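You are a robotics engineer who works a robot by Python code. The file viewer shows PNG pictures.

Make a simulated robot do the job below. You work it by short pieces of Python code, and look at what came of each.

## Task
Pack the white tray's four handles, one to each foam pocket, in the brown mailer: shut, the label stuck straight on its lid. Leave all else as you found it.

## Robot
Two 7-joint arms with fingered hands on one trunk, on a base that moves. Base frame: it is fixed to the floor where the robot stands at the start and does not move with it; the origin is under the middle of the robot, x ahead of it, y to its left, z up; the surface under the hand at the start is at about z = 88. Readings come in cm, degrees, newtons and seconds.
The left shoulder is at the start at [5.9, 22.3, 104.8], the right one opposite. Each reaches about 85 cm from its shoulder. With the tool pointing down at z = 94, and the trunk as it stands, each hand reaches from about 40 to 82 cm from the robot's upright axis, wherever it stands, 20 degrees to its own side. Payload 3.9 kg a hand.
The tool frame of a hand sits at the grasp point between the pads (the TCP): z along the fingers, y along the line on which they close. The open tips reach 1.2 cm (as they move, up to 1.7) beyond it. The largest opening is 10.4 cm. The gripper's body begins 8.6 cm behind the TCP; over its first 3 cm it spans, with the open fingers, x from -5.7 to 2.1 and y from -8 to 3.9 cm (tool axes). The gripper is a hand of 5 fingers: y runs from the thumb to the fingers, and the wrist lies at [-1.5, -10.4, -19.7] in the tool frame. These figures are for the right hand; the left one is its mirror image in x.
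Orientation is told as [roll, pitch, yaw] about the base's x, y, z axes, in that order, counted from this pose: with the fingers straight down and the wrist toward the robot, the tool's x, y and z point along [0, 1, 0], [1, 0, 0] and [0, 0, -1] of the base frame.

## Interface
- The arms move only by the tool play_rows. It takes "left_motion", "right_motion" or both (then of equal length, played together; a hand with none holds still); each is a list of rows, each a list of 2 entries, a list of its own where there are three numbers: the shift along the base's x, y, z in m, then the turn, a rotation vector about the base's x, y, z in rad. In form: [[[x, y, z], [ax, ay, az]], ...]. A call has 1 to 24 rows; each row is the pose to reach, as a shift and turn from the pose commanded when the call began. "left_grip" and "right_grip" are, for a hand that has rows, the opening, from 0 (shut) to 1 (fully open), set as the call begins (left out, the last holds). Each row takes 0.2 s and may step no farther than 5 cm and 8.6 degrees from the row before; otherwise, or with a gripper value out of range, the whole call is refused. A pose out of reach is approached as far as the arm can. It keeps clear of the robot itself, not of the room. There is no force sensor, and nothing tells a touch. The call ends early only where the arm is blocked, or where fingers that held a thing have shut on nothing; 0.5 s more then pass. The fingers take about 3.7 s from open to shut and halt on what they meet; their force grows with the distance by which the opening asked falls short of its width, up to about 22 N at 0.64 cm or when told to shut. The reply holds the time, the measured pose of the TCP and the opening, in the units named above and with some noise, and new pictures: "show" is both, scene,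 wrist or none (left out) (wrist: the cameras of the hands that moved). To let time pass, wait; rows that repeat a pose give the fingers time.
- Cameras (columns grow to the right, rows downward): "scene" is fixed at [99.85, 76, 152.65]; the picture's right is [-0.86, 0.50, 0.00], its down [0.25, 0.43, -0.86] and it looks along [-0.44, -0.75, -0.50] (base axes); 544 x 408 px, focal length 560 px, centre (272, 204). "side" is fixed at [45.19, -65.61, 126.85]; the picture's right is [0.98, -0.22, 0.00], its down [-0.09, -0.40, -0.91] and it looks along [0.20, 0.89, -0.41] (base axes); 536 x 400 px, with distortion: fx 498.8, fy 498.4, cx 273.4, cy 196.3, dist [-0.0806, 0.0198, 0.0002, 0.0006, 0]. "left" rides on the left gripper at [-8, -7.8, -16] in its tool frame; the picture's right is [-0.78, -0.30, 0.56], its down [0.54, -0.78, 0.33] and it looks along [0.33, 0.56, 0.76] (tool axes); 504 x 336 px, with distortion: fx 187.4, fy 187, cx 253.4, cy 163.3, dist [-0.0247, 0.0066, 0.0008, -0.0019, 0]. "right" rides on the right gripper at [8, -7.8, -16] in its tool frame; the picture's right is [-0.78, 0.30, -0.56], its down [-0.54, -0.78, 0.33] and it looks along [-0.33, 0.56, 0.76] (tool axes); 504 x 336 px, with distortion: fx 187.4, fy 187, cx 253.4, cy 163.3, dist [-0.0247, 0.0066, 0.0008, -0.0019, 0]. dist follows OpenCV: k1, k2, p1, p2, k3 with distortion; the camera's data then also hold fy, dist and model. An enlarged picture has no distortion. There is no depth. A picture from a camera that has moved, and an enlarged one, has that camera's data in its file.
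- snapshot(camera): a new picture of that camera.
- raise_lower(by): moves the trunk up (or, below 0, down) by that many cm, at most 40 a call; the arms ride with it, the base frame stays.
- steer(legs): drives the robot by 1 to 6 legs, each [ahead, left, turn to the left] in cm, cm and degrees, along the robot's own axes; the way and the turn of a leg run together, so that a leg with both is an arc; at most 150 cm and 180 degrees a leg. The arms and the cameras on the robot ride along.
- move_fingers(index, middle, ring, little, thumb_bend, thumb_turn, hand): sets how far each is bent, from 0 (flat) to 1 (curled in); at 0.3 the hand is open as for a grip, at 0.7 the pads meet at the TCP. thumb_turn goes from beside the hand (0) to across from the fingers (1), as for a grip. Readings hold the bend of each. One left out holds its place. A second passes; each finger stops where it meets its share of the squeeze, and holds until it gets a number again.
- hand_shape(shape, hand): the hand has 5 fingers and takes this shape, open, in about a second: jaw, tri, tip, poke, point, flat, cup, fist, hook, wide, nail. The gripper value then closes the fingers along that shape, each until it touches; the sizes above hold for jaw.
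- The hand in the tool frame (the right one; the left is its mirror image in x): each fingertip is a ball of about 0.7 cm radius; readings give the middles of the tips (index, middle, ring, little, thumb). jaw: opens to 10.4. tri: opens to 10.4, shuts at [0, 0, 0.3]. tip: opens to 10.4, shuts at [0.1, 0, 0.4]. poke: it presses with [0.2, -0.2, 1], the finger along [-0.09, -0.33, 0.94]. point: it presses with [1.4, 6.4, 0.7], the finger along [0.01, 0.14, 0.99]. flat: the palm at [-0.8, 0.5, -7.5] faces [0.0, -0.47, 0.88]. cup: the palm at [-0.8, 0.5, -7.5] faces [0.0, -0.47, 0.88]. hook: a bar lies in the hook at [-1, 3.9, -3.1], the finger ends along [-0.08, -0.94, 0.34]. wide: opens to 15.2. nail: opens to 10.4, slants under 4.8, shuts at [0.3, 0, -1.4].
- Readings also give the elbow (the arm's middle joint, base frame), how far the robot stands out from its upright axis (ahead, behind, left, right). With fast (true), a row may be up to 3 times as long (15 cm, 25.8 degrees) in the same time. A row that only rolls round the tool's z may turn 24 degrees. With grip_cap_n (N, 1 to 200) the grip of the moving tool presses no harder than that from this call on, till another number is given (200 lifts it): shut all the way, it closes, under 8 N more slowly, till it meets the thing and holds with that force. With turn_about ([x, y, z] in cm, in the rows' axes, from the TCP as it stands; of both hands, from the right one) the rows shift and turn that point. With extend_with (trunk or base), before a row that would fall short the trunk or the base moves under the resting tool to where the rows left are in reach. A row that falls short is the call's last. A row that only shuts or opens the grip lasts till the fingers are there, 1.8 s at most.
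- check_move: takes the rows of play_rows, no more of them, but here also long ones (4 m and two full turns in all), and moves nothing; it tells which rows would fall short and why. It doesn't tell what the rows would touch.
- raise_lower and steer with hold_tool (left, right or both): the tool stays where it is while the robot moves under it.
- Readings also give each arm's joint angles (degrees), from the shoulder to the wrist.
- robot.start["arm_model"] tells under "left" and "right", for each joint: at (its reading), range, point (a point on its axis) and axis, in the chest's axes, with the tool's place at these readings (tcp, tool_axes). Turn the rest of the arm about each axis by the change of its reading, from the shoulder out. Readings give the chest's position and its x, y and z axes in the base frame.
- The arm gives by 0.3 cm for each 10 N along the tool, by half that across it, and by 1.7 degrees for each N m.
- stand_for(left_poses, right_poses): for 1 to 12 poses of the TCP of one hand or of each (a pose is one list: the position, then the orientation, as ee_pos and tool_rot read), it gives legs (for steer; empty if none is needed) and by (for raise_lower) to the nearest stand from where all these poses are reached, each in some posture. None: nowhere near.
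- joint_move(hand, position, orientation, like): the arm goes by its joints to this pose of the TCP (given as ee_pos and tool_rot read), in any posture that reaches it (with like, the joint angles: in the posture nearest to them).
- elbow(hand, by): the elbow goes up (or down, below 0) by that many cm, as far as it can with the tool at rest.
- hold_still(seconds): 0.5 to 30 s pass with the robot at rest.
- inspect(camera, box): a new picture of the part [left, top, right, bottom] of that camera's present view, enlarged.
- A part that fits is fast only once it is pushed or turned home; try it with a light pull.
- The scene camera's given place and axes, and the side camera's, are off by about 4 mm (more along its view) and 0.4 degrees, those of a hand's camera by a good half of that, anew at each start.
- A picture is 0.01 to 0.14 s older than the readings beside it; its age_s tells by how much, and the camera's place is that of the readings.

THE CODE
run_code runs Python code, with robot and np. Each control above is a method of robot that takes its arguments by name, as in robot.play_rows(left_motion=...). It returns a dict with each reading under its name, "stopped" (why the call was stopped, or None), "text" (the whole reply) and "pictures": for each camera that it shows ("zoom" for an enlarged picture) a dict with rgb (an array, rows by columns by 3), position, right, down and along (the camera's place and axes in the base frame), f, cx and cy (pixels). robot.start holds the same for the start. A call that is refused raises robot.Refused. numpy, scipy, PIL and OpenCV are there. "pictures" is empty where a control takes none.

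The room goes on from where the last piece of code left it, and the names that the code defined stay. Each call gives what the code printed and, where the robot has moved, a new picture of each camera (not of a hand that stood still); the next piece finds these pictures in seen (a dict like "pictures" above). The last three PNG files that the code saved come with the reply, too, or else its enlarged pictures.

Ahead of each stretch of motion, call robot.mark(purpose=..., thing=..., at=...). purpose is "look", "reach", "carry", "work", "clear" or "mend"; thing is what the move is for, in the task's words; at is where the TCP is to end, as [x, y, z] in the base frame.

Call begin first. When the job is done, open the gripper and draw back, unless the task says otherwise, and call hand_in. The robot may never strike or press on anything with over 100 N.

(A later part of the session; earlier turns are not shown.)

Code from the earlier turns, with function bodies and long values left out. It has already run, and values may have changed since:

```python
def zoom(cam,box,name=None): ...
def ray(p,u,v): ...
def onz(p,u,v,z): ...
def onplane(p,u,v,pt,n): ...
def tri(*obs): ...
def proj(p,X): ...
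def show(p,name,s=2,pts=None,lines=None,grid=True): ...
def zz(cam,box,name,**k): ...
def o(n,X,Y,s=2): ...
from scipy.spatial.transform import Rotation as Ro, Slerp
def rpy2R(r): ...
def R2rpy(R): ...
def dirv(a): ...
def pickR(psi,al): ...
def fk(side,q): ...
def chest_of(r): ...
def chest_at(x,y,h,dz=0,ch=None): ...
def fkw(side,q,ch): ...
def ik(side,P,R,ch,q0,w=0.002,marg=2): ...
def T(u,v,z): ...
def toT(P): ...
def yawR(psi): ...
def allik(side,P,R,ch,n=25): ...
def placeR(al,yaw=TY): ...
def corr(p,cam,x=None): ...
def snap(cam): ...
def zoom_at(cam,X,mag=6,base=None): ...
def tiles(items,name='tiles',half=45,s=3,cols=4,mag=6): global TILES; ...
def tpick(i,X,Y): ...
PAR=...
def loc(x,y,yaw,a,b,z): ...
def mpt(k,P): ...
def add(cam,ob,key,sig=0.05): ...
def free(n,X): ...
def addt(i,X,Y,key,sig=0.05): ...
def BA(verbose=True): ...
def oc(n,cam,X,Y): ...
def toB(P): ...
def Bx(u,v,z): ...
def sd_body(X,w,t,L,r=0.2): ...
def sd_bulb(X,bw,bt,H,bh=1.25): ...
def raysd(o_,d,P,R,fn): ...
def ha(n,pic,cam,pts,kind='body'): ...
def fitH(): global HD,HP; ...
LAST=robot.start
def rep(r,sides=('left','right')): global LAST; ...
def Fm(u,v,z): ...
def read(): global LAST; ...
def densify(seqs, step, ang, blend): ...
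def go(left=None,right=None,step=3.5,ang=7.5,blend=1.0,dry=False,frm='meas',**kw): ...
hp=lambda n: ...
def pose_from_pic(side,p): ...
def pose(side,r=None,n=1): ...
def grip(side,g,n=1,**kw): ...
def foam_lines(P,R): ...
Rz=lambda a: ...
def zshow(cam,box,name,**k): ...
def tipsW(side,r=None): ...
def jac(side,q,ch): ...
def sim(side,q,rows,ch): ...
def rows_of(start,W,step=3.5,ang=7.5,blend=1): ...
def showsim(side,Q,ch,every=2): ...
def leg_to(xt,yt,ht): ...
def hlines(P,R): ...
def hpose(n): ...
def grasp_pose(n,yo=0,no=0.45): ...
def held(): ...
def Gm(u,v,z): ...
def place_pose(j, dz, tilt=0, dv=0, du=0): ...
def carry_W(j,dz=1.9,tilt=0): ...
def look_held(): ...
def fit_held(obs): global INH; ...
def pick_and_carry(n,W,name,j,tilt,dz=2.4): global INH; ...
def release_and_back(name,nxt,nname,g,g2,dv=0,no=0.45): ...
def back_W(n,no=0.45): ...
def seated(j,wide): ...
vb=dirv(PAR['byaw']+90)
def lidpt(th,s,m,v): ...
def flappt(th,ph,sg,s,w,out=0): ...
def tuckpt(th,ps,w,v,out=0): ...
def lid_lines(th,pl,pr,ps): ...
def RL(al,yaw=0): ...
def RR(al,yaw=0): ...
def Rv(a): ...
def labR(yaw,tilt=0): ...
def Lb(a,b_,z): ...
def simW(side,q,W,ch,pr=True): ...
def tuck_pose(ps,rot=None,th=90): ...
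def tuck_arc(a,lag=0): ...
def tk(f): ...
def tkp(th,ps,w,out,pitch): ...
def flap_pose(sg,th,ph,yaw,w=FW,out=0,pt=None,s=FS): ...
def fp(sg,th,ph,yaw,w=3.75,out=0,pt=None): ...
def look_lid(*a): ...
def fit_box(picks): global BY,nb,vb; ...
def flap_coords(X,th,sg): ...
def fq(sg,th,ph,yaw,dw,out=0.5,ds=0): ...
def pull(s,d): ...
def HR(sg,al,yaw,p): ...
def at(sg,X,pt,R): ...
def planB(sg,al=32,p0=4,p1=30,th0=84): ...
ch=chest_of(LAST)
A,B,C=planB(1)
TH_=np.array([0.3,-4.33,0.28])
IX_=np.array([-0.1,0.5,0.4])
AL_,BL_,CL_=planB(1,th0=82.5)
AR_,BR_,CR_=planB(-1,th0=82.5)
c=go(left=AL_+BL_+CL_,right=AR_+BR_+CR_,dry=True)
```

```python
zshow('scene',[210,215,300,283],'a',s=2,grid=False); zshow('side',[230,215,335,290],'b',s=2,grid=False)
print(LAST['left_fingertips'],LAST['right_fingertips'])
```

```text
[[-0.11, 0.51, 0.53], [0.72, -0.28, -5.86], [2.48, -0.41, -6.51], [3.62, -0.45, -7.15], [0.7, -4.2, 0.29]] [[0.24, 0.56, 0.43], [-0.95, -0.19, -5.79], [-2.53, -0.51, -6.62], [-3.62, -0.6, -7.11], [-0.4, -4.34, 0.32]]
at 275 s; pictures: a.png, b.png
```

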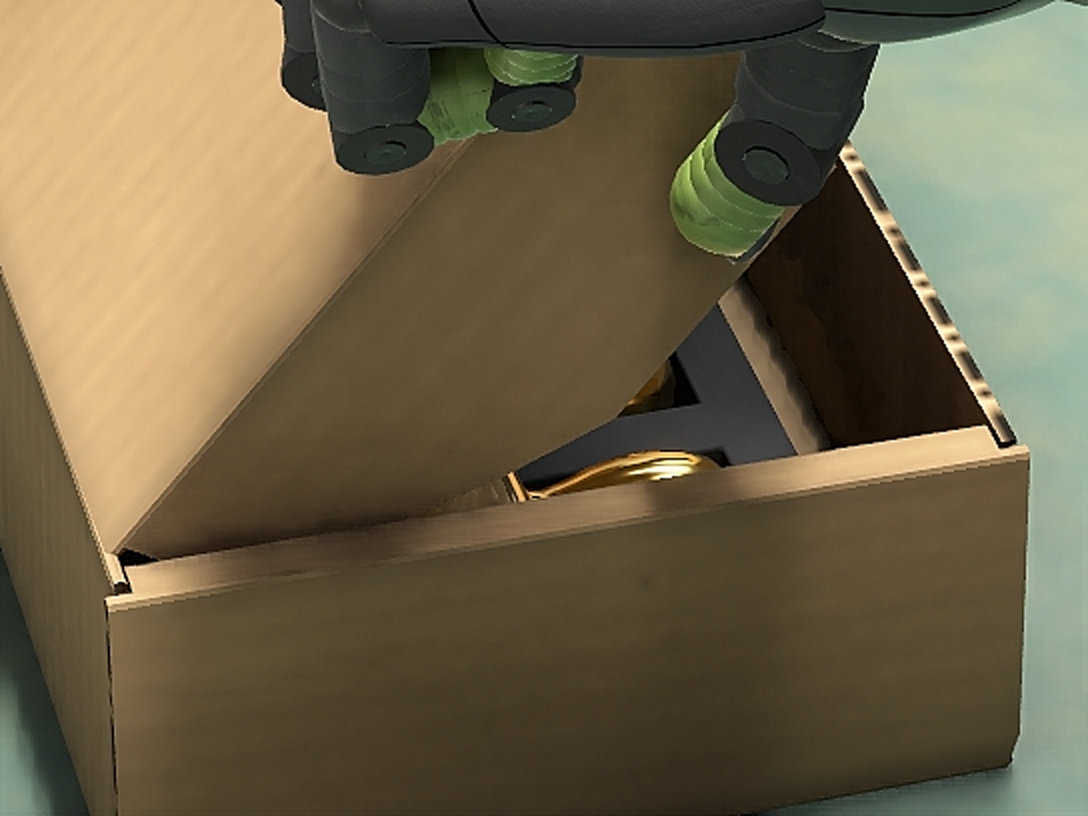

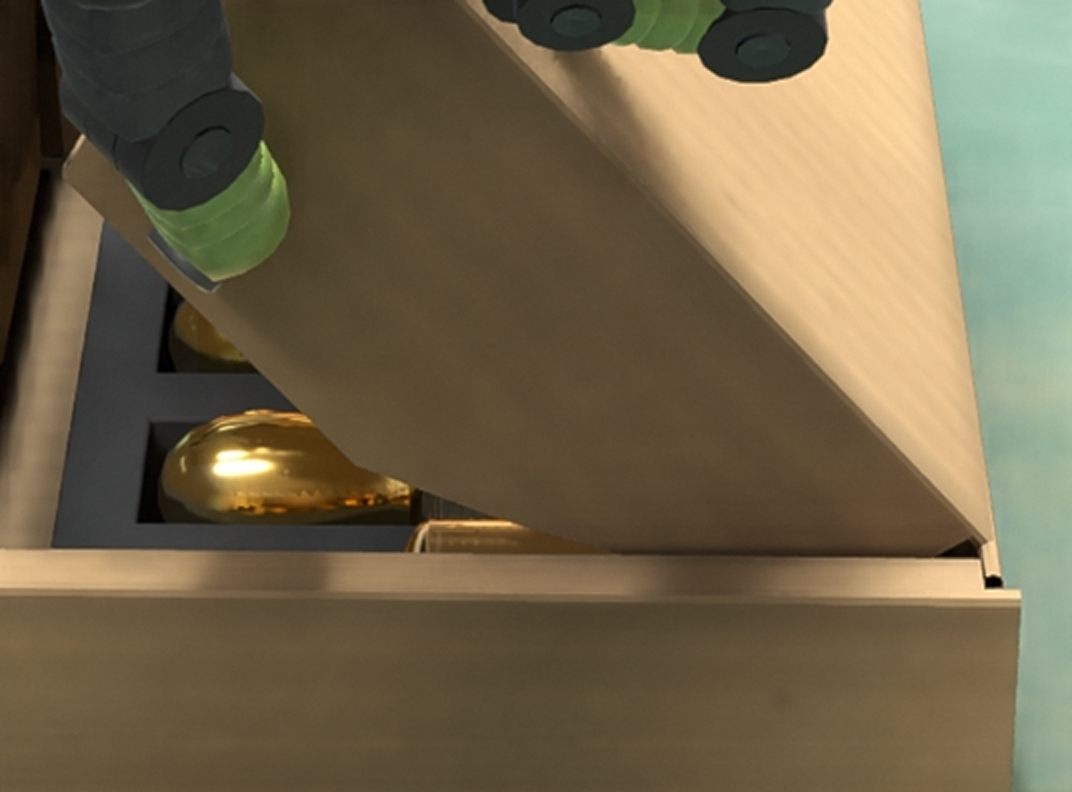

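```python
WL=[(P-0.3*vb,R) for P,R in CL_[5:]]; WR=[(P+0.12*vb,R) for P,R in CR_[5:]]
r=go(left=WL,right=WR,step=0.8,ang=6,blend=0.3,frm='cmd')
print(toB(tipsW('left'))[[0,4]],toB(tipsW('right'))[[0,4]])
L=lid_lines(29.5,92,92,70)
zshow('side',[195,170,345,320],'a',lines=L); zshow('right',[0,70,314,336],'b',lines=L); zshow('scene',[185,170,315,295],'c',lines=L)
```

```text
t 276.3 stopped None base [9.67, 9.64, -19.5] chest [7.48, 10.09, 120.85] bow 1.1
  left [59.88, 3.08, 99.06] [-19.7, -27.7, -38.6] open 2.7 q [70.3, 58.9, -85.8, 119.1, 20.7, -28.4, 78.4] elbow [43.84, 49.42, 114.67]
  right [55.91, -13.65, 99.03] [19.6, -27.8, 11.7] open 3.45 q [56.0, 48.6, -64.5, 108.9, 55.9, -28.3, 32.0] elbow [14.29, -40.97, 108.59]
  rows 5 err [ 0.01 -0.09  0.16] [-0.17 -0.47 -0.22]
  rows 5 err [ 0.12 -0.17  0.11] [-0.02 -0.28  0.12]
[[-0.17  7.75 99.13]
 [-3.11  9.97 97.12]] [[ -0.1   -8.07  99.19]
 [ -3.7  -10.46  96.8 ]]
at 277 s; pictures: scene, right, left, side, a.png, b.png, c.png
```

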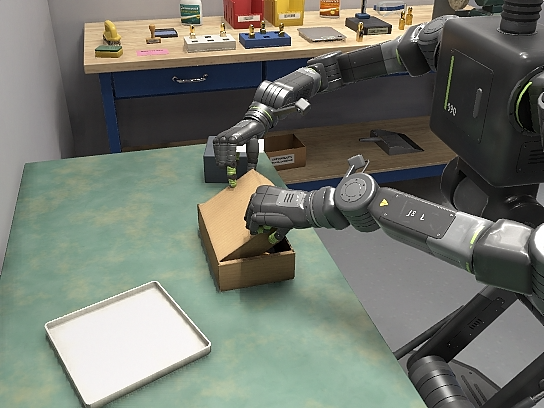

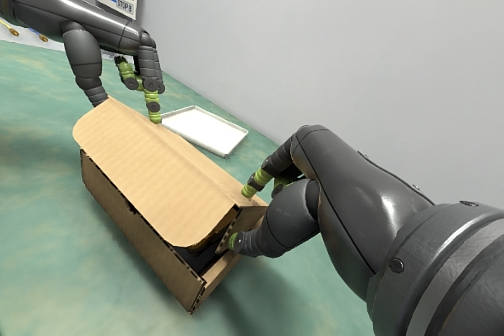

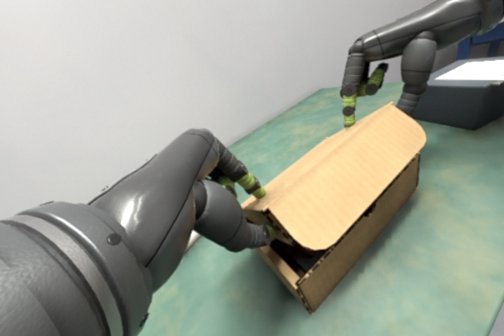

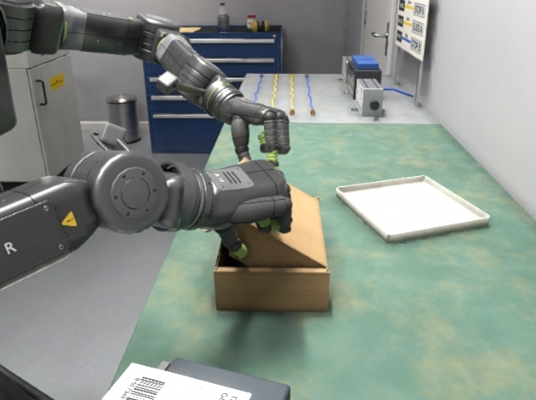

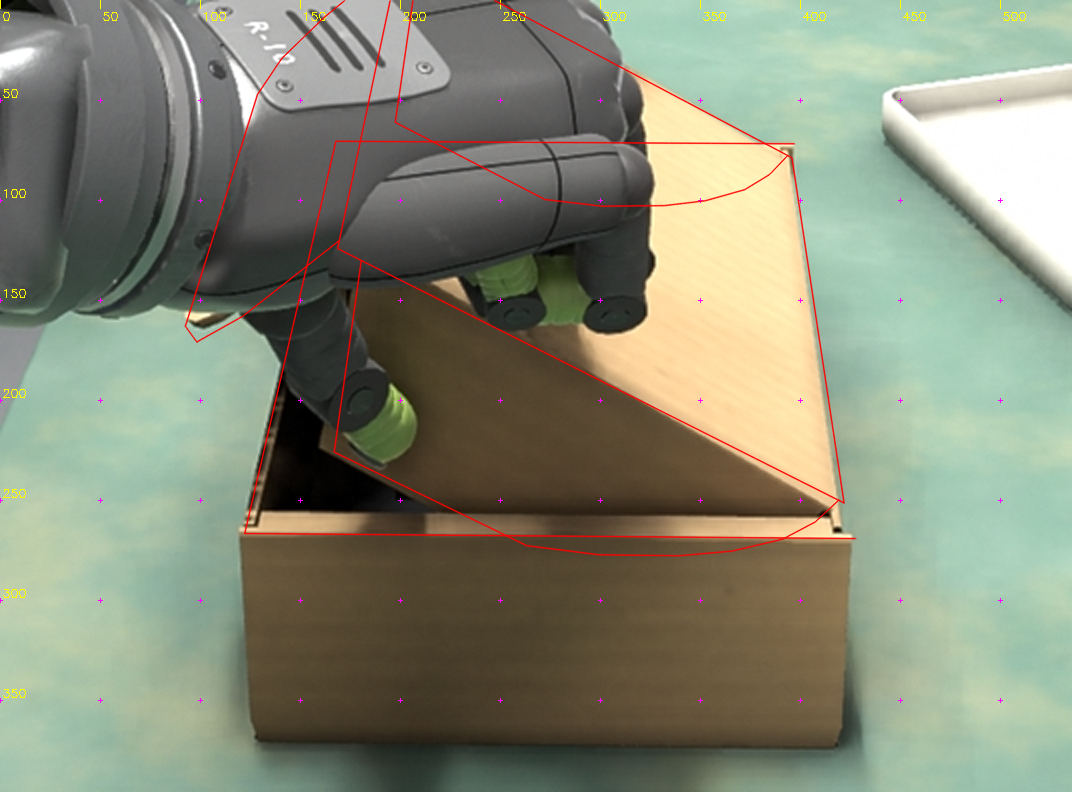

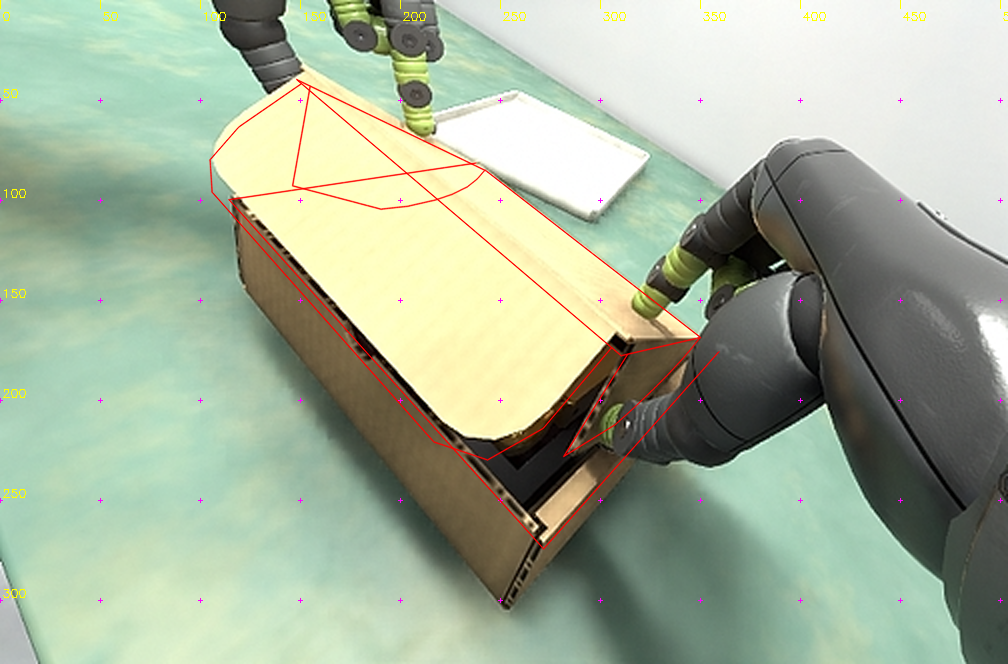

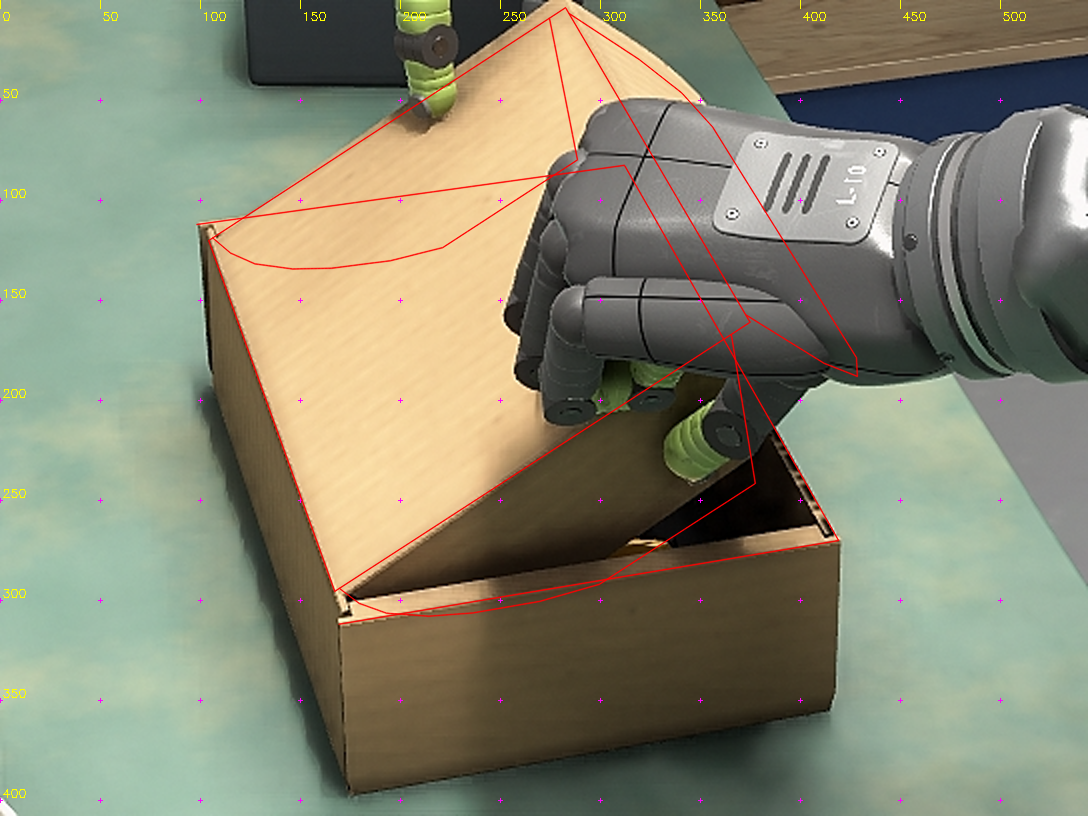

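```python
XL=tipsW('left')[0]; IL=np.array(LAST['left_fingertips'][0]); print(IL)
def Lhold(X,al=25,yaw=-45,p=-6): 
    R=HR(1,al,yaw,p); return X-R@IL,R
RP=Rz(22)@Rv(62)@RL(0); IR=np.array([0.2,0.48,0.4])
def Rp_(X,R=RP): return X-R@IR,R
Pr,Rr=pose('right'); sl=Slerp([0,1],Ro.from_matrix([Rr,RP]))
WR=[Rp_(Bx(-0.3,-11.5,101),Rr),Rp_(Bx(-6,-13,102.5),sl(0.3).as_matrix()),Rp_(Bx(-10.5,-8,101),sl(0.75).as_matrix()),Rp_(tuckpt(30.5,70,3.9,-3.5,1.7))]
WL=[Lhold(XL,32,-32,28),Lhold(XL,29,-42,16),Lhold(XL,26,-45,2),Lhold(XL)]
ch=chest_of(LAST)
simW('left',LAST['left_joint angles'],[('hold',WL)],ch); simW('right',LAST['right_joint angles'],[('pre',WR),('push',[Rp_(tuckpt(20,107,3.2,-3.5,0.8))])],ch)
c=go(left=WL,right=WR,dry=True)
if 'every row' in c['text']:
    robot.mark(purpose='reach',thing="mailer's tuck flap",at=[float(x) for x in WR[-1][0]])
    r=go(left=WL,right=WR,step=2.2,ang=6,blend=0.6)
    print(toB(tipsW('left'))[[0,4]],toB(tipsW('right'))[[0,4]])
    L=lid_lines(30.5,90,90,70)
    zshow('side',[175,150,345,320],'a',lines=L); zshow('scene',[185,170,325,295],'c',lines=L)
```

```text
[-0.11  0.52  0.48]
  hold     [ 100.   43. -111.   87.  130.  -43.   -4.] marg j3 23 |q6|min 11 elb [ 37.  52. 124.] wr [ 59.  32. 117.]
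  pre      [ -1.  22. -34. 128. -34. -20.  48.] marg j4 9 |q6|min 20 elb [  6. -22.  90.] wr [ 29.  -5. 100.]
  push     [ -3.  17. -30. 118. -38. -10.  50.] marg j4 19 |q6|min 10 elb [  5. -19.  89.] wr [31. -5. 95.]
9 rows: every row is in reach
left fingertips at the last pose, as now bent (base frame): [[60.3, 2.3, 99.1], [63.4, 4.7, 104.3], [64.8, 5.8, 104.0], [65.8, 6.5, 104.0], [58.6, 6.2, 99.3]]
right fingertips at the last pose, as now bent (base frame): [[49.1, -6.5, 99.6], [43.5, -8.4, 101.8], [42.9, -10.1, 101.9], [42.6, -11.3, 102.0], [46.8, -7.4, 95.3]]
t 279.3 stopped None base [9.67, 9.64, -19.5] chest [7.46, 10.14, 120.93] bow 1.1
  left [60.28, 3.07, 99.46] [-29.3, 4.4, -58.3] open 3.51 q [99.3, 43.2, -109.9, 87.5, 128.2, -43.2, -2.4] elbow [48.81, 41.3, 123.9]
  right [48.56, -6.83, 99.29] [0.4, -61.9, 8.0] open 3.04 q [-1.7, 22.0, -34.4, 127.6, -36.1, -20.1, 49.7] elbow [0.25, -22.75, 90.11]
  rows 11 err [-0.05 -0.07  0.09] [-0.01  0.14  0.52]
  rows 11 err [ 0.04  0.18 -0.05] [ 0.18 -0.04 -0.19]
[[-0.2   7.67 99.22]
 [-3.32 11.49 99.55]] [[ -8.89  -3.36  99.54]
 [-10.67  -4.47  95.52]]
at 279 s; pictures: scene, right, left, side, a.png, c.png
```

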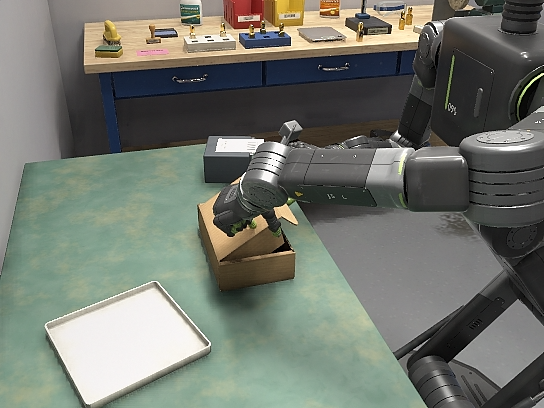

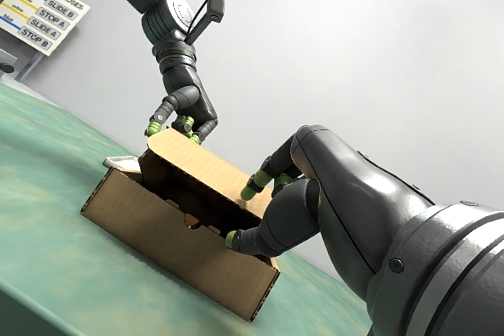

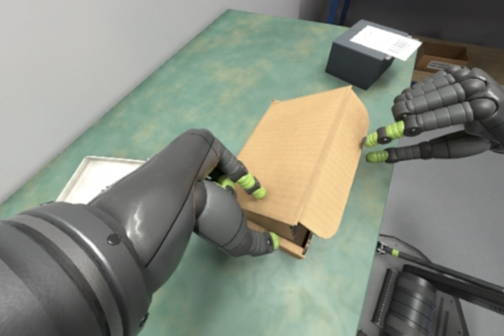

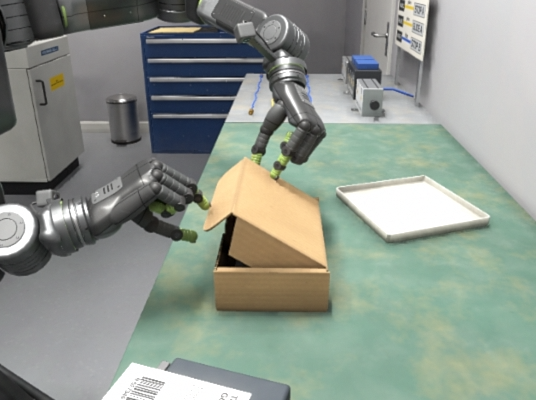

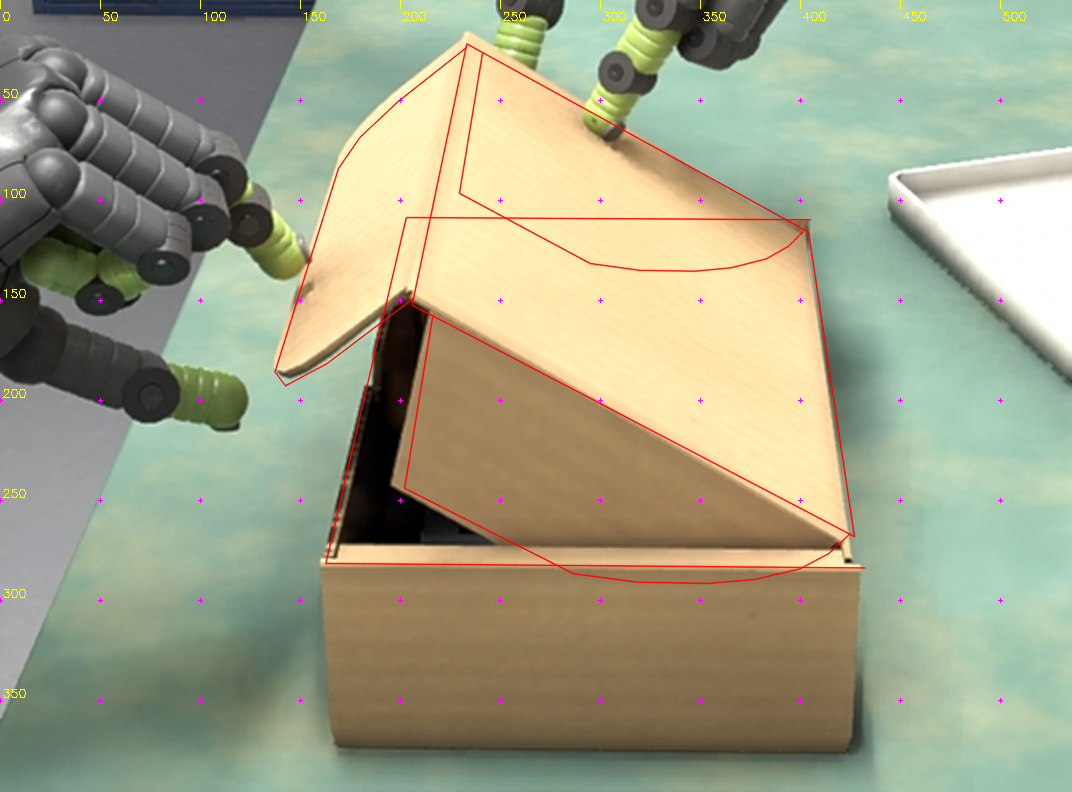

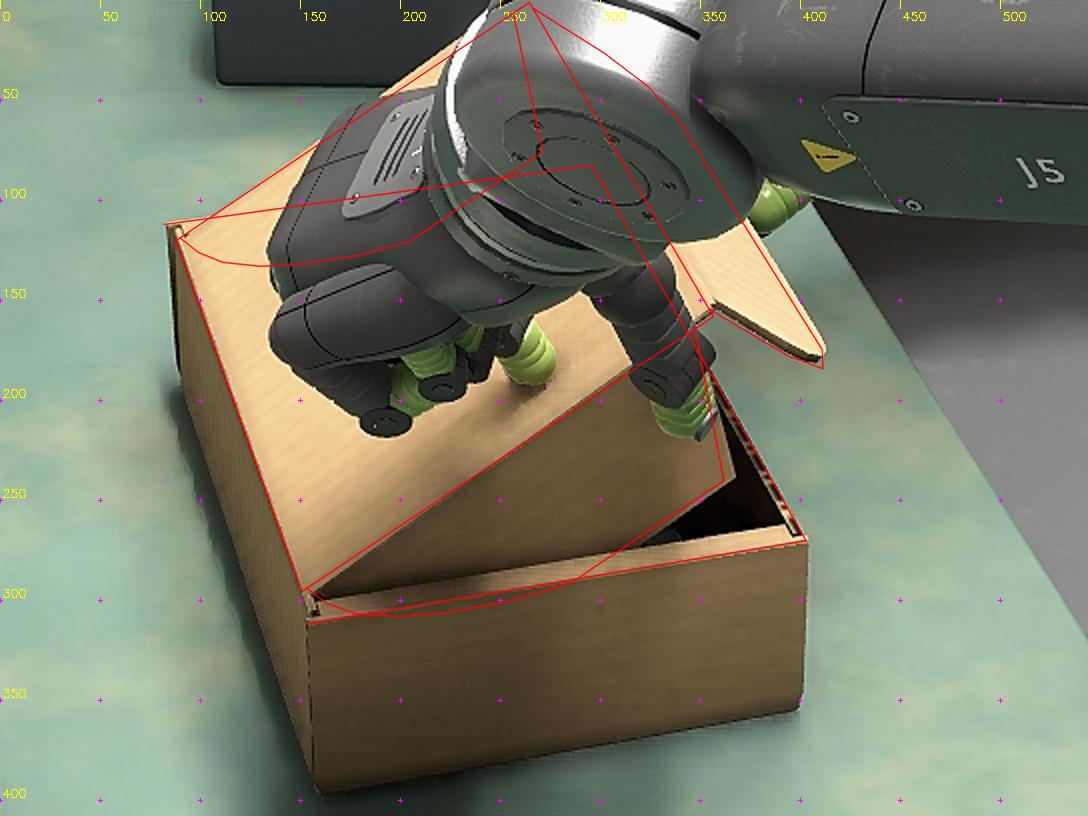

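```python
robot.mark(purpose='work',thing="mailer's tuck flap",at=[float(x) for x in Rp_(tuckpt(19,106,3.2,-3.5,0.85))[0]])
HG=lidpt(0,0,0,0)
def Lth(th): return Lhold(HG+Rv(31-th)@(XL-HG))
path=[(31,70,3.7,0.9),(31,82,3.55,0.8),(30,95,3.4,0.8),(26,108,3.25,0.8)]
r=go(left=[Lth(a[0]) for a in path],right=[Rp_(tuckpt(a[0],a[1],a[2],-3.5,a[3])) for a in path],step=0.6,blend=0.3,frm='cmd')
print(toB(tipsW('left'))[[0,4]],toB(tipsW('right'))[[0,4]])
L=lid_lines(26,90,90,108)
zshow('side',[175,170,335,320],'a',lines=L); zshow('right',[60,110,320,330],'b'); zshow('left',[240,70,430,270],'c')
```

```text
t 281.2 stopped None base [9.66, 9.64, -19.5] chest [7.29, 10.13, 120.93] bow 1.0
  left [59.78, 3.19, 98.99] [-29.2, 4.5, -58.3] open 3.51 q [98.7, 43.6, -110.1, 88.4, 127.5, -42.1, -2.2] elbow [48.71, 41.51, 123.61]
  right [50.61, -7.3, 96.42] [0.5, -61.9, 7.9] open 2.94 q [-1.8, 18.3, -31.8, 120.0, -38.0, -13.1, 50.6] elbow [0.83, -21.26, 89.57]
  rows 8 err [-0.07  0.15  0.  ] [0.04 0.01 0.58]
  rows 8 err [-0.24  0.33 -0.06] [ 0.3  -0.09  0.03]
[[-0.68  7.88 98.5 ]
 [-3.81 11.7  98.83]] [[-6.99 -3.2  96.56]
 [-8.62 -4.39 92.65]]
at 281 s; pictures: scene, right, left, side, a.png, b.png, c.png
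```

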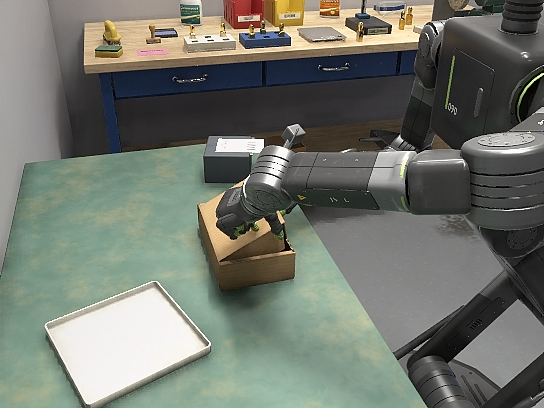

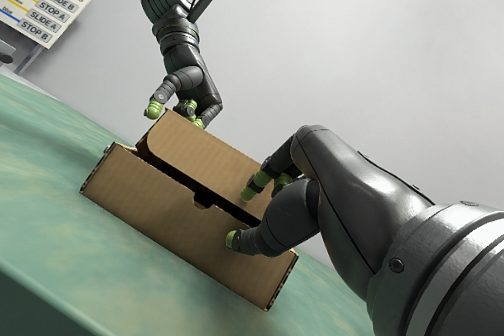

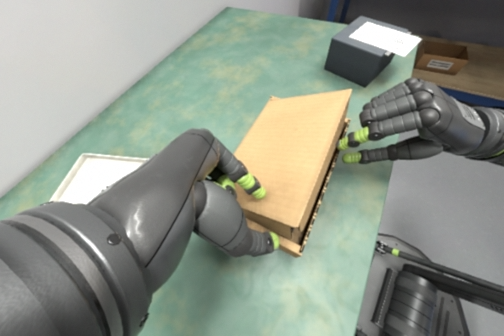

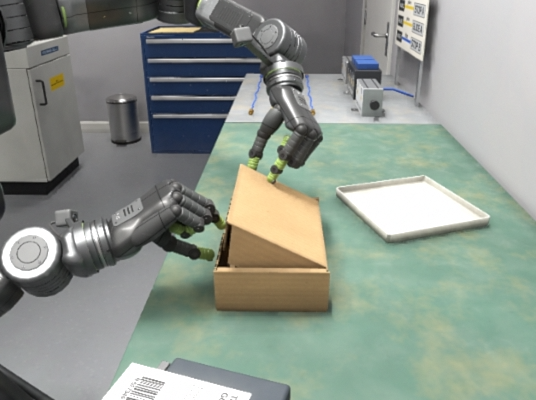

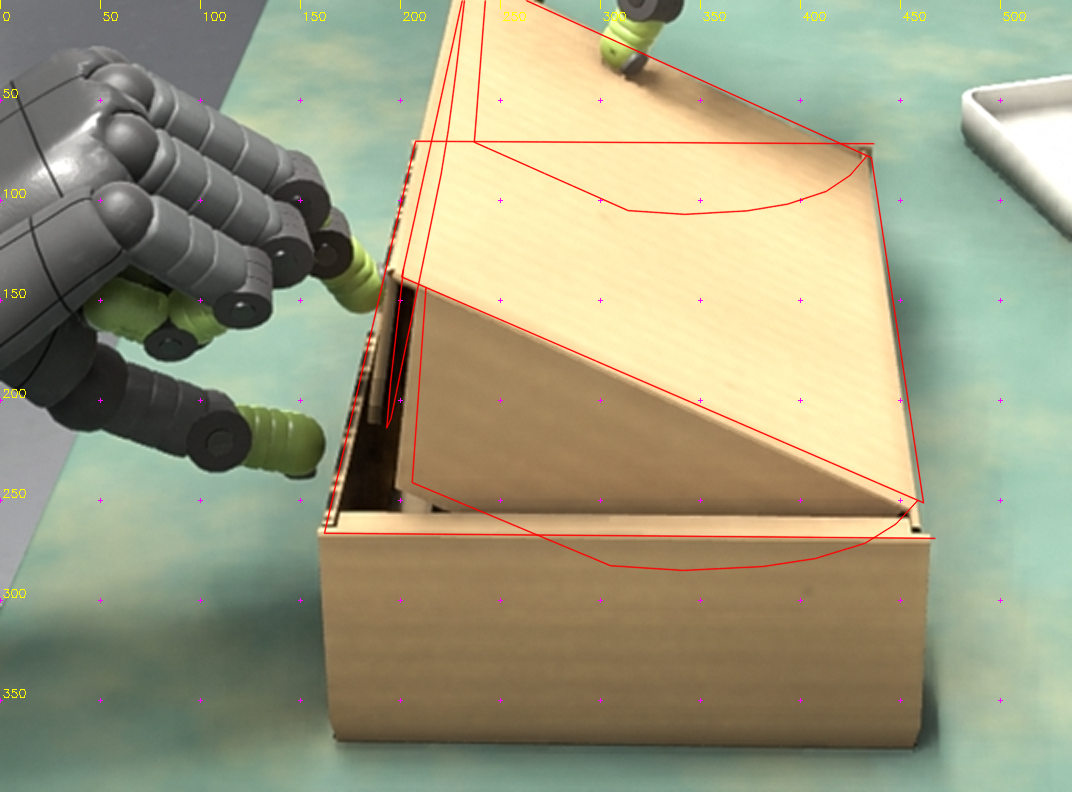

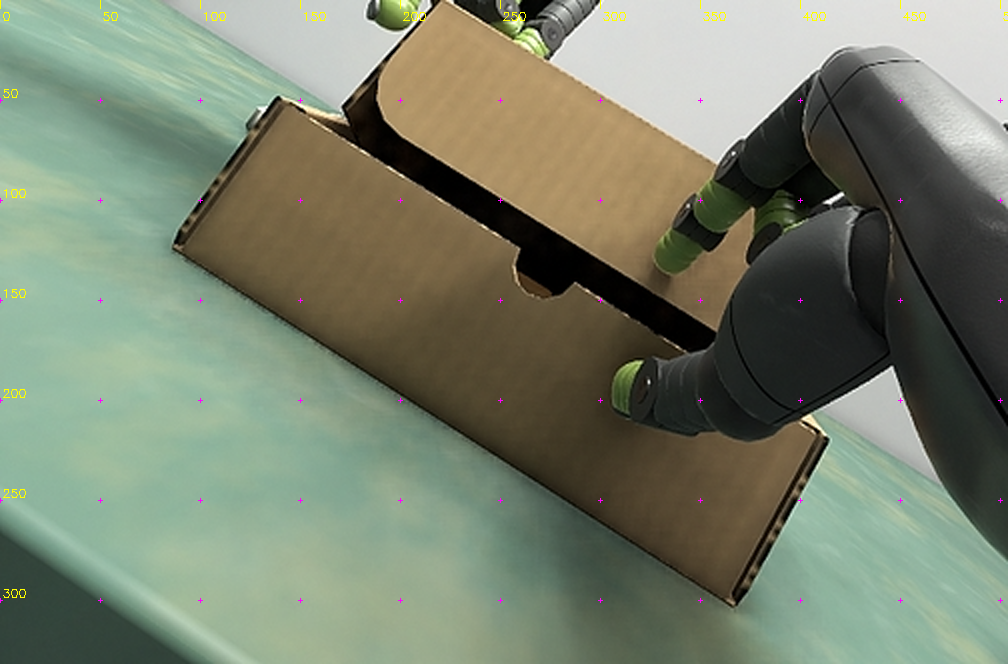

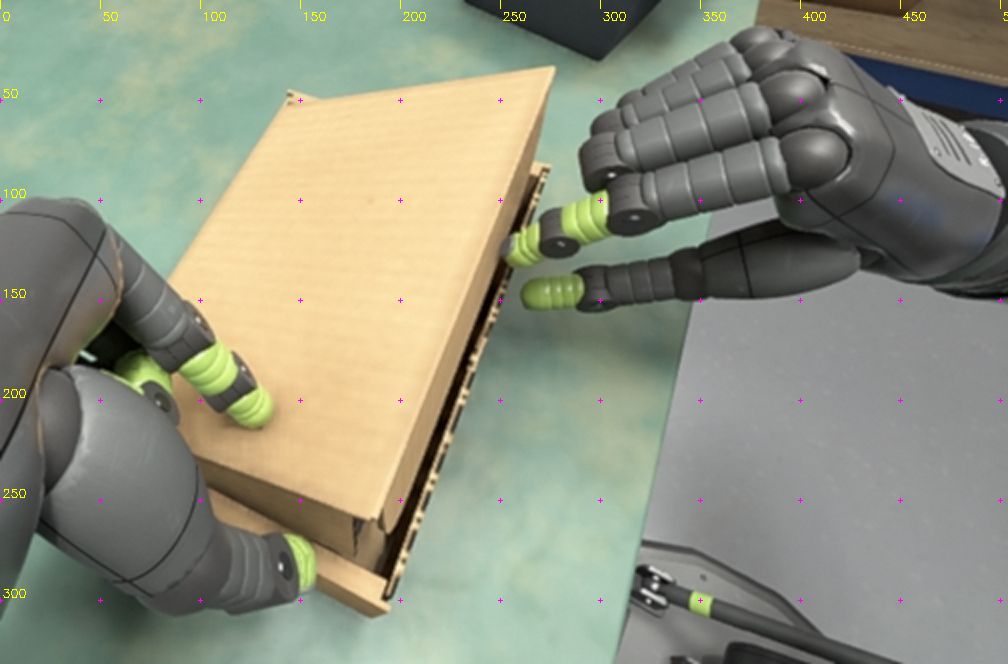

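```python
path=[(23,106.5,3.2,0.8),(19.5,105,3.1,0.8)]
r=go(left=[Lth(a[0]) for a in path],right=[Rp_(tuckpt(a[0],a[1],a[2],-3.5,a[3])) for a in path],step=0.5,blend=0.3,frm='cmd')
print(toB(tipsW('left'))[[0,4]],toB(tipsW('right'))[[0,4]])
zshow('side',[175,170,335,320],'a',s=1,grid=False); zshow('right',[60,110,320,330],'b',s=1,grid=False); zshow('left',[240,70,430,270],'c',s=1,grid=False)
```

```text
t 282.4 stopped None base [9.67, 9.64, -19.5] chest [7.33, 10.13, 120.94] bow 1.0
  left [59.49, 3.22, 98.08] [-29.1, 4.3, -58.2] open 3.49 q [98.0, 44.0, -110.4, 89.5, 126.6, -40.9, -1.8] elbow [49.02, 41.92, 123.34]
  right [50.34, -7.15, 95.0] [0.5, -61.8, 7.8] open 2.81 q [-4.2, 16.5, -30.1, 118.4, -39.7, -9.8, 50.3] elbow [-0.22, -19.81, 89.37]
  rows 4 err [ 0.17  0.03 -0.04] [ 0.03 -0.14  0.62]
  rows 4 err [-0.24  0.35 -0.13] [ 0.21 -0.   -0.05]
[[-0.87  7.83 97.59]
 [-4.   11.64 97.91]] [[-7.45 -3.25 95.17]
 [-9.01 -4.38 91.26]]
at 283 s; pictures: scene, right, left, side, a.png, b.png, c.png
```

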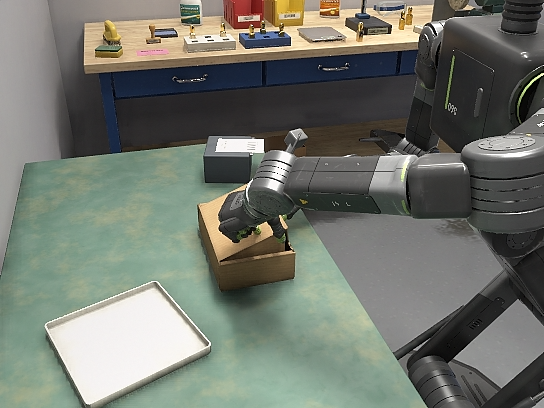

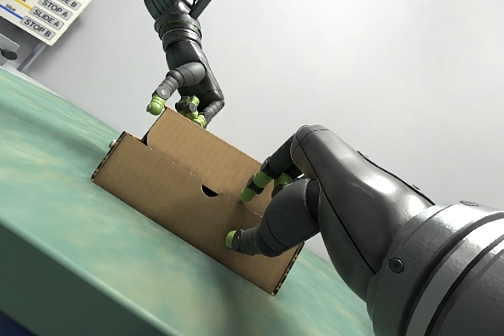

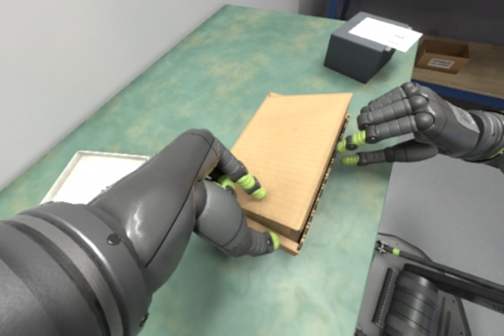

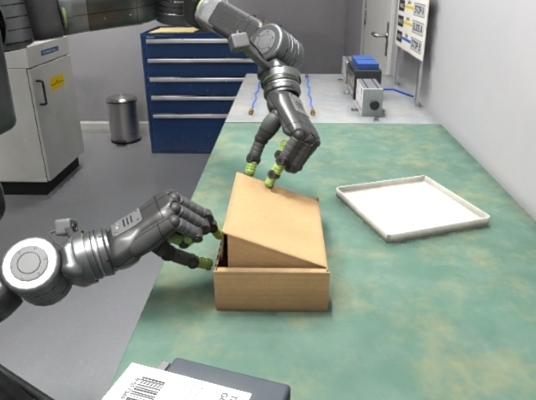

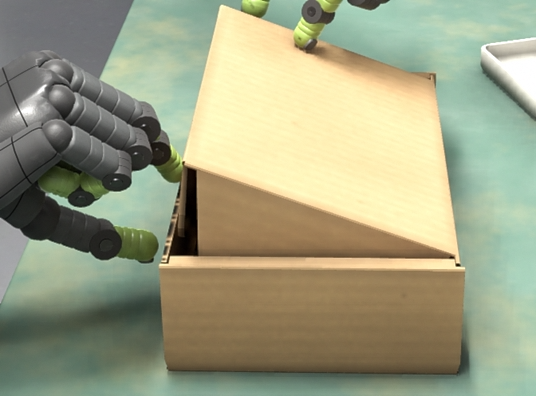

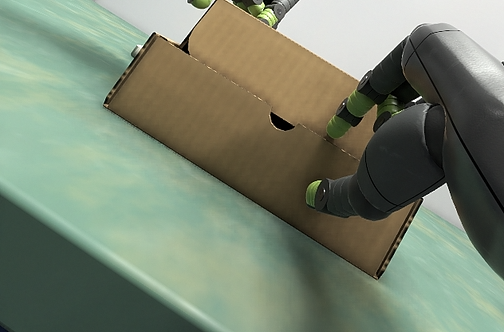

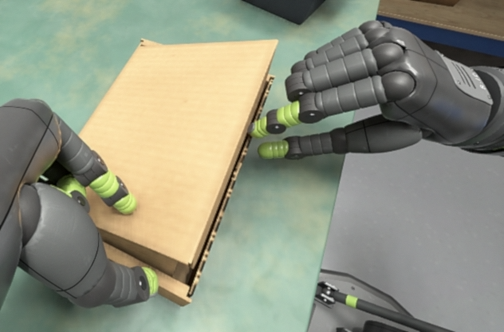

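```python
robot.mark(purpose='work',thing="mailer's lid",at=[float(x) for x in Lth(0)[0]])
R2=Rz(14)@Rv(70)@RL(0)
WR=[Rp_(Bx(-8.6,-3.7,95.3)),Rp_(Bx(-10.5,-5.5,95.8),Rz(18)@Rv(66)@RL(0)),Rp_(Bx(-12.5,-9,96.5),R2)]
WL=[Lth(18.5),Lth(12),Lth(4)]
r=go(left=WL,right=WR,step=[0.6,0.8,0.9],blend=0.3,frm='cmd')
print(toB(tipsW('left'))[[0,4]],r['left_fingertips'][0])
zshow('side',[195,185,345,320],'a',lines=lid_lines(4,90,90,92)[:1])
```

```text
t 286.0 stopped None base [9.67, 9.64, -19.5] chest [7.27, 10.15, 120.93] bow 1.0
  left [58.76, 3.43, 95.95] [-29.2, 4.2, -58.2] open 3.42 q [95.6, 44.3, -110.7, 90.5, 125.1, -38.5, -2.1] elbow [49.07, 42.17, 122.08]
  right [43.47, -11.12, 95.95] [0.0, -69.7, 0.7] open 2.96 q [-24.8, 2.6, -12.4, 124.0, -45.1, 11.6, 43.8] elbow [-8.41, -8.98, 90.82]
  rows 12 err [-0.05  0.08  0.11] [-0.02 -0.19  0.58]
  rows 12 err [-0.06  0.15 -0.06] [-0.07  0.22  0.21]
[[-1.7   7.86 95.46]
 [-4.87 11.64 95.81]] [-0.04, 0.53, 0.49]
at 286 s; pictures: scene, right, left, side, a.png
```

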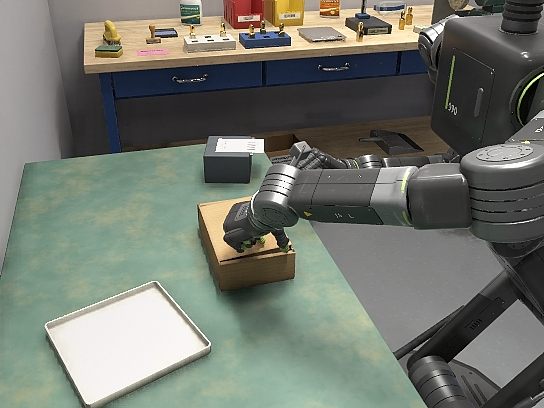

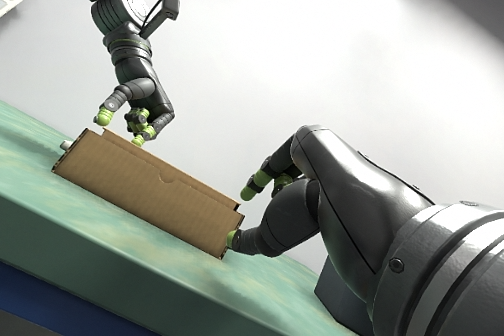

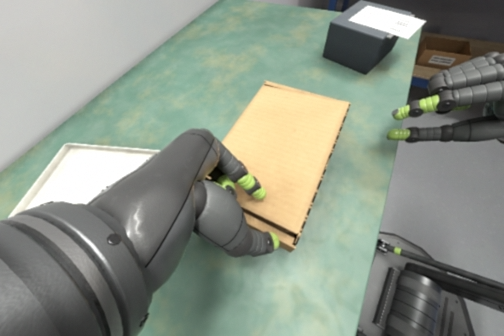

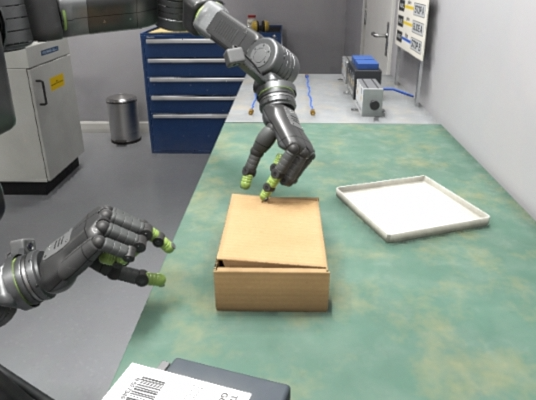

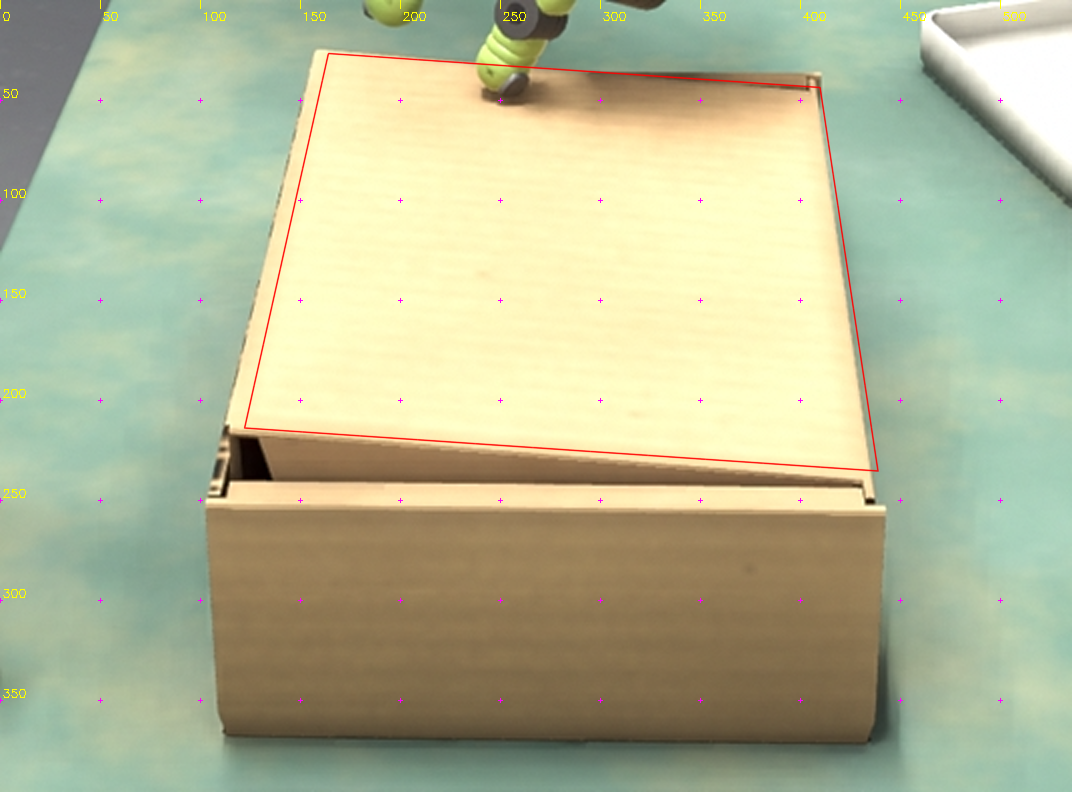

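```python
W=Lth(-1)
print(W[0], R2rpy(W[1]), pose('left')[0])
robot.mark(purpose="work", thing="mailer lid", at=[float(x) for x in W[0]])
r=go(left=[W],frm='cmd',step=0.4)
print([toB(t) for t in tipsW('left')] if not isinstance(tipsW('left'),dict) else {k:toB(v) for k,v in tipsW('left').items()})
zshow('side',[195,185,345,320],'a')
import inspect as _i
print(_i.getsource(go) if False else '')
```

```text
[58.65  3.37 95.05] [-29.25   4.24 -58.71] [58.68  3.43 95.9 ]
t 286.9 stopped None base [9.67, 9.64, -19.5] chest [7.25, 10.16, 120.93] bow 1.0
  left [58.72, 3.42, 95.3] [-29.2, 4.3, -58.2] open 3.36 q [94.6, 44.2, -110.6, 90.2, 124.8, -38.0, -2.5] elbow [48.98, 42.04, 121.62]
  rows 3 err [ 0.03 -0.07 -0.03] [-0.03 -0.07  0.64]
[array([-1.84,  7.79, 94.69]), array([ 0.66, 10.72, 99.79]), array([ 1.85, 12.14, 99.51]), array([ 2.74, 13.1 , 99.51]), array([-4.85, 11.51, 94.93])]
at 287 s; pictures: scene, left, side, a.png
```

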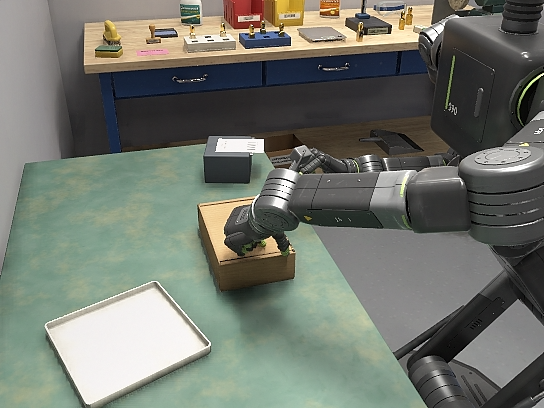

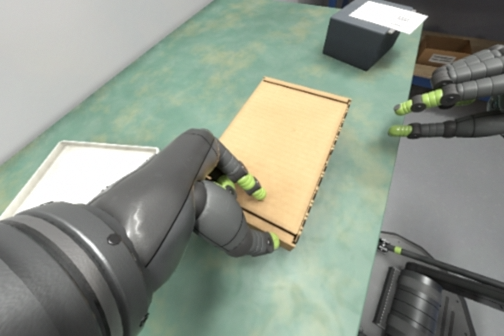

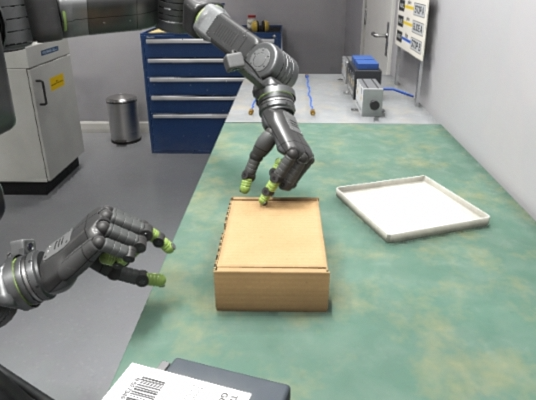

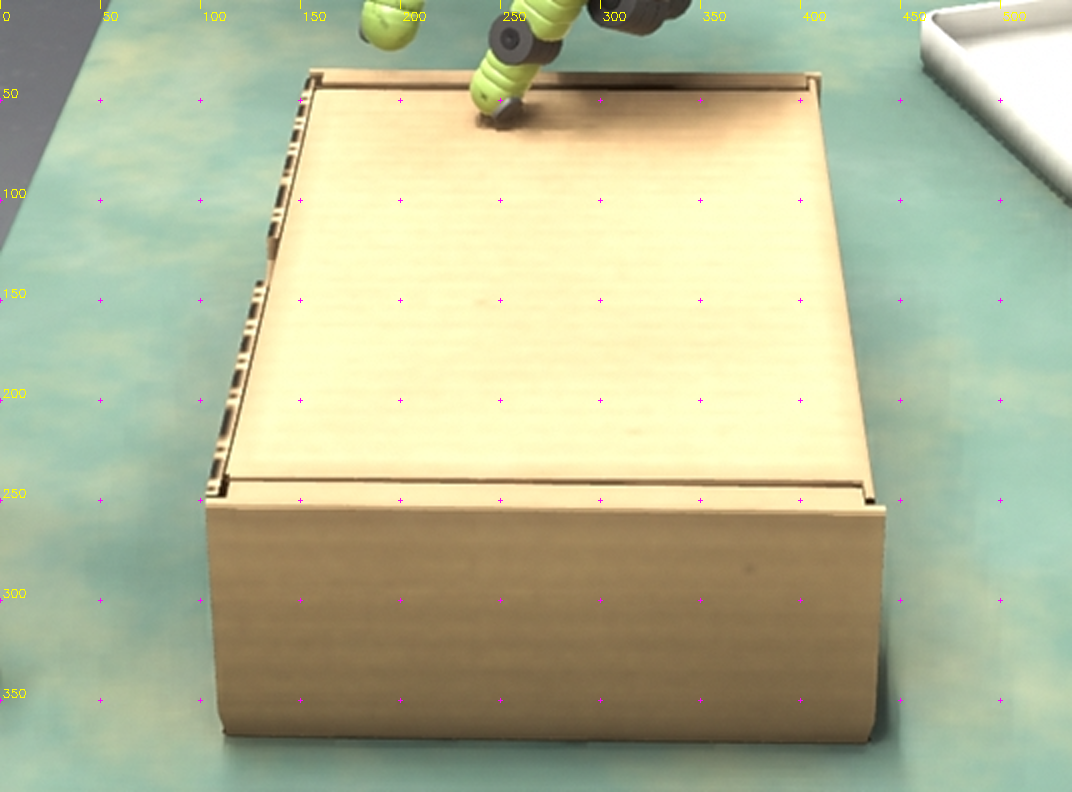

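```python
zshow('scene',[190,120,290,195],'a')
zshow('left',[310,0,440,85],'b')
zshow('side',[80,330,300,400],'c')
print(PAR)
```

```text
{'bx': np.float64(58.52730130250647), 'by': np.float64(-5.174092558972034), 'byaw': np.float64(-13.552593442099287), 'ba': np.float64(7.028611348702906), 'bb': np.float64(10.956308099194398), 'bzt': np.float64(93.9702456335005), 'bai': np.float64(6.637637505163108), 'bbi': np.float64(10.10714378256525), 'bab': np.float64(6.913680483082594), 'z0': np.float64(88.0038198938491), 'fx': np.float64(63.41316981825986), 'fy': np.float64(-43.79206387042996), 'fyaw': np.float64(-14.556096780652549), 'fa': np.float64(5.472093358257058), 'fb': np.float64(8.570455656025883), 'fh': np.float64(1.9318907842221198), 'pa': np.float64(4.374793139479184), 'pb': np.float64(1.328689979162252), 'pp': np.float64(3.9892190921548583), 'lx': np.float64(43.017608851929864), 'ly': np.float64(-36.09826019248291), 'lyaw': np.float64(-30.71209875744391), 'la': np.float64(5.705887343781039), 'lb': np.float64(3.810192809006336), 'lz': np.float64(95.50264811143337), 'hAX': np.float64(93.38476916175514), 'hAY': np.float64(6.210793245655889), 'hAZ': np.float64(95.67006628660991), 'hBX': np.float64(88.86840643261894), 'hBY': np.float64(3.0858953017726125), 'hBZ': np.float64(95.5931019860771), 'hCX': np.float64(83.56889898380406), 'hCY': np.float64(2.604588918721869), 'hCZ': np.float64(95.68531063980356), 'hDX': np.float64(84.43688818282345), 'hDY': np.float64(7.062109113013178), 'hDZ': np.float64(95.72384327891871), 'gx': np.float64(59.13208703819818), 'gy': np.float64(-5.406166981806503), 'gyaw': np.float64(-13.930041001812404), 'gz': np.float64(90.1982596142225)}
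at 287 s; pictures: a.png, b.png, c.png
```

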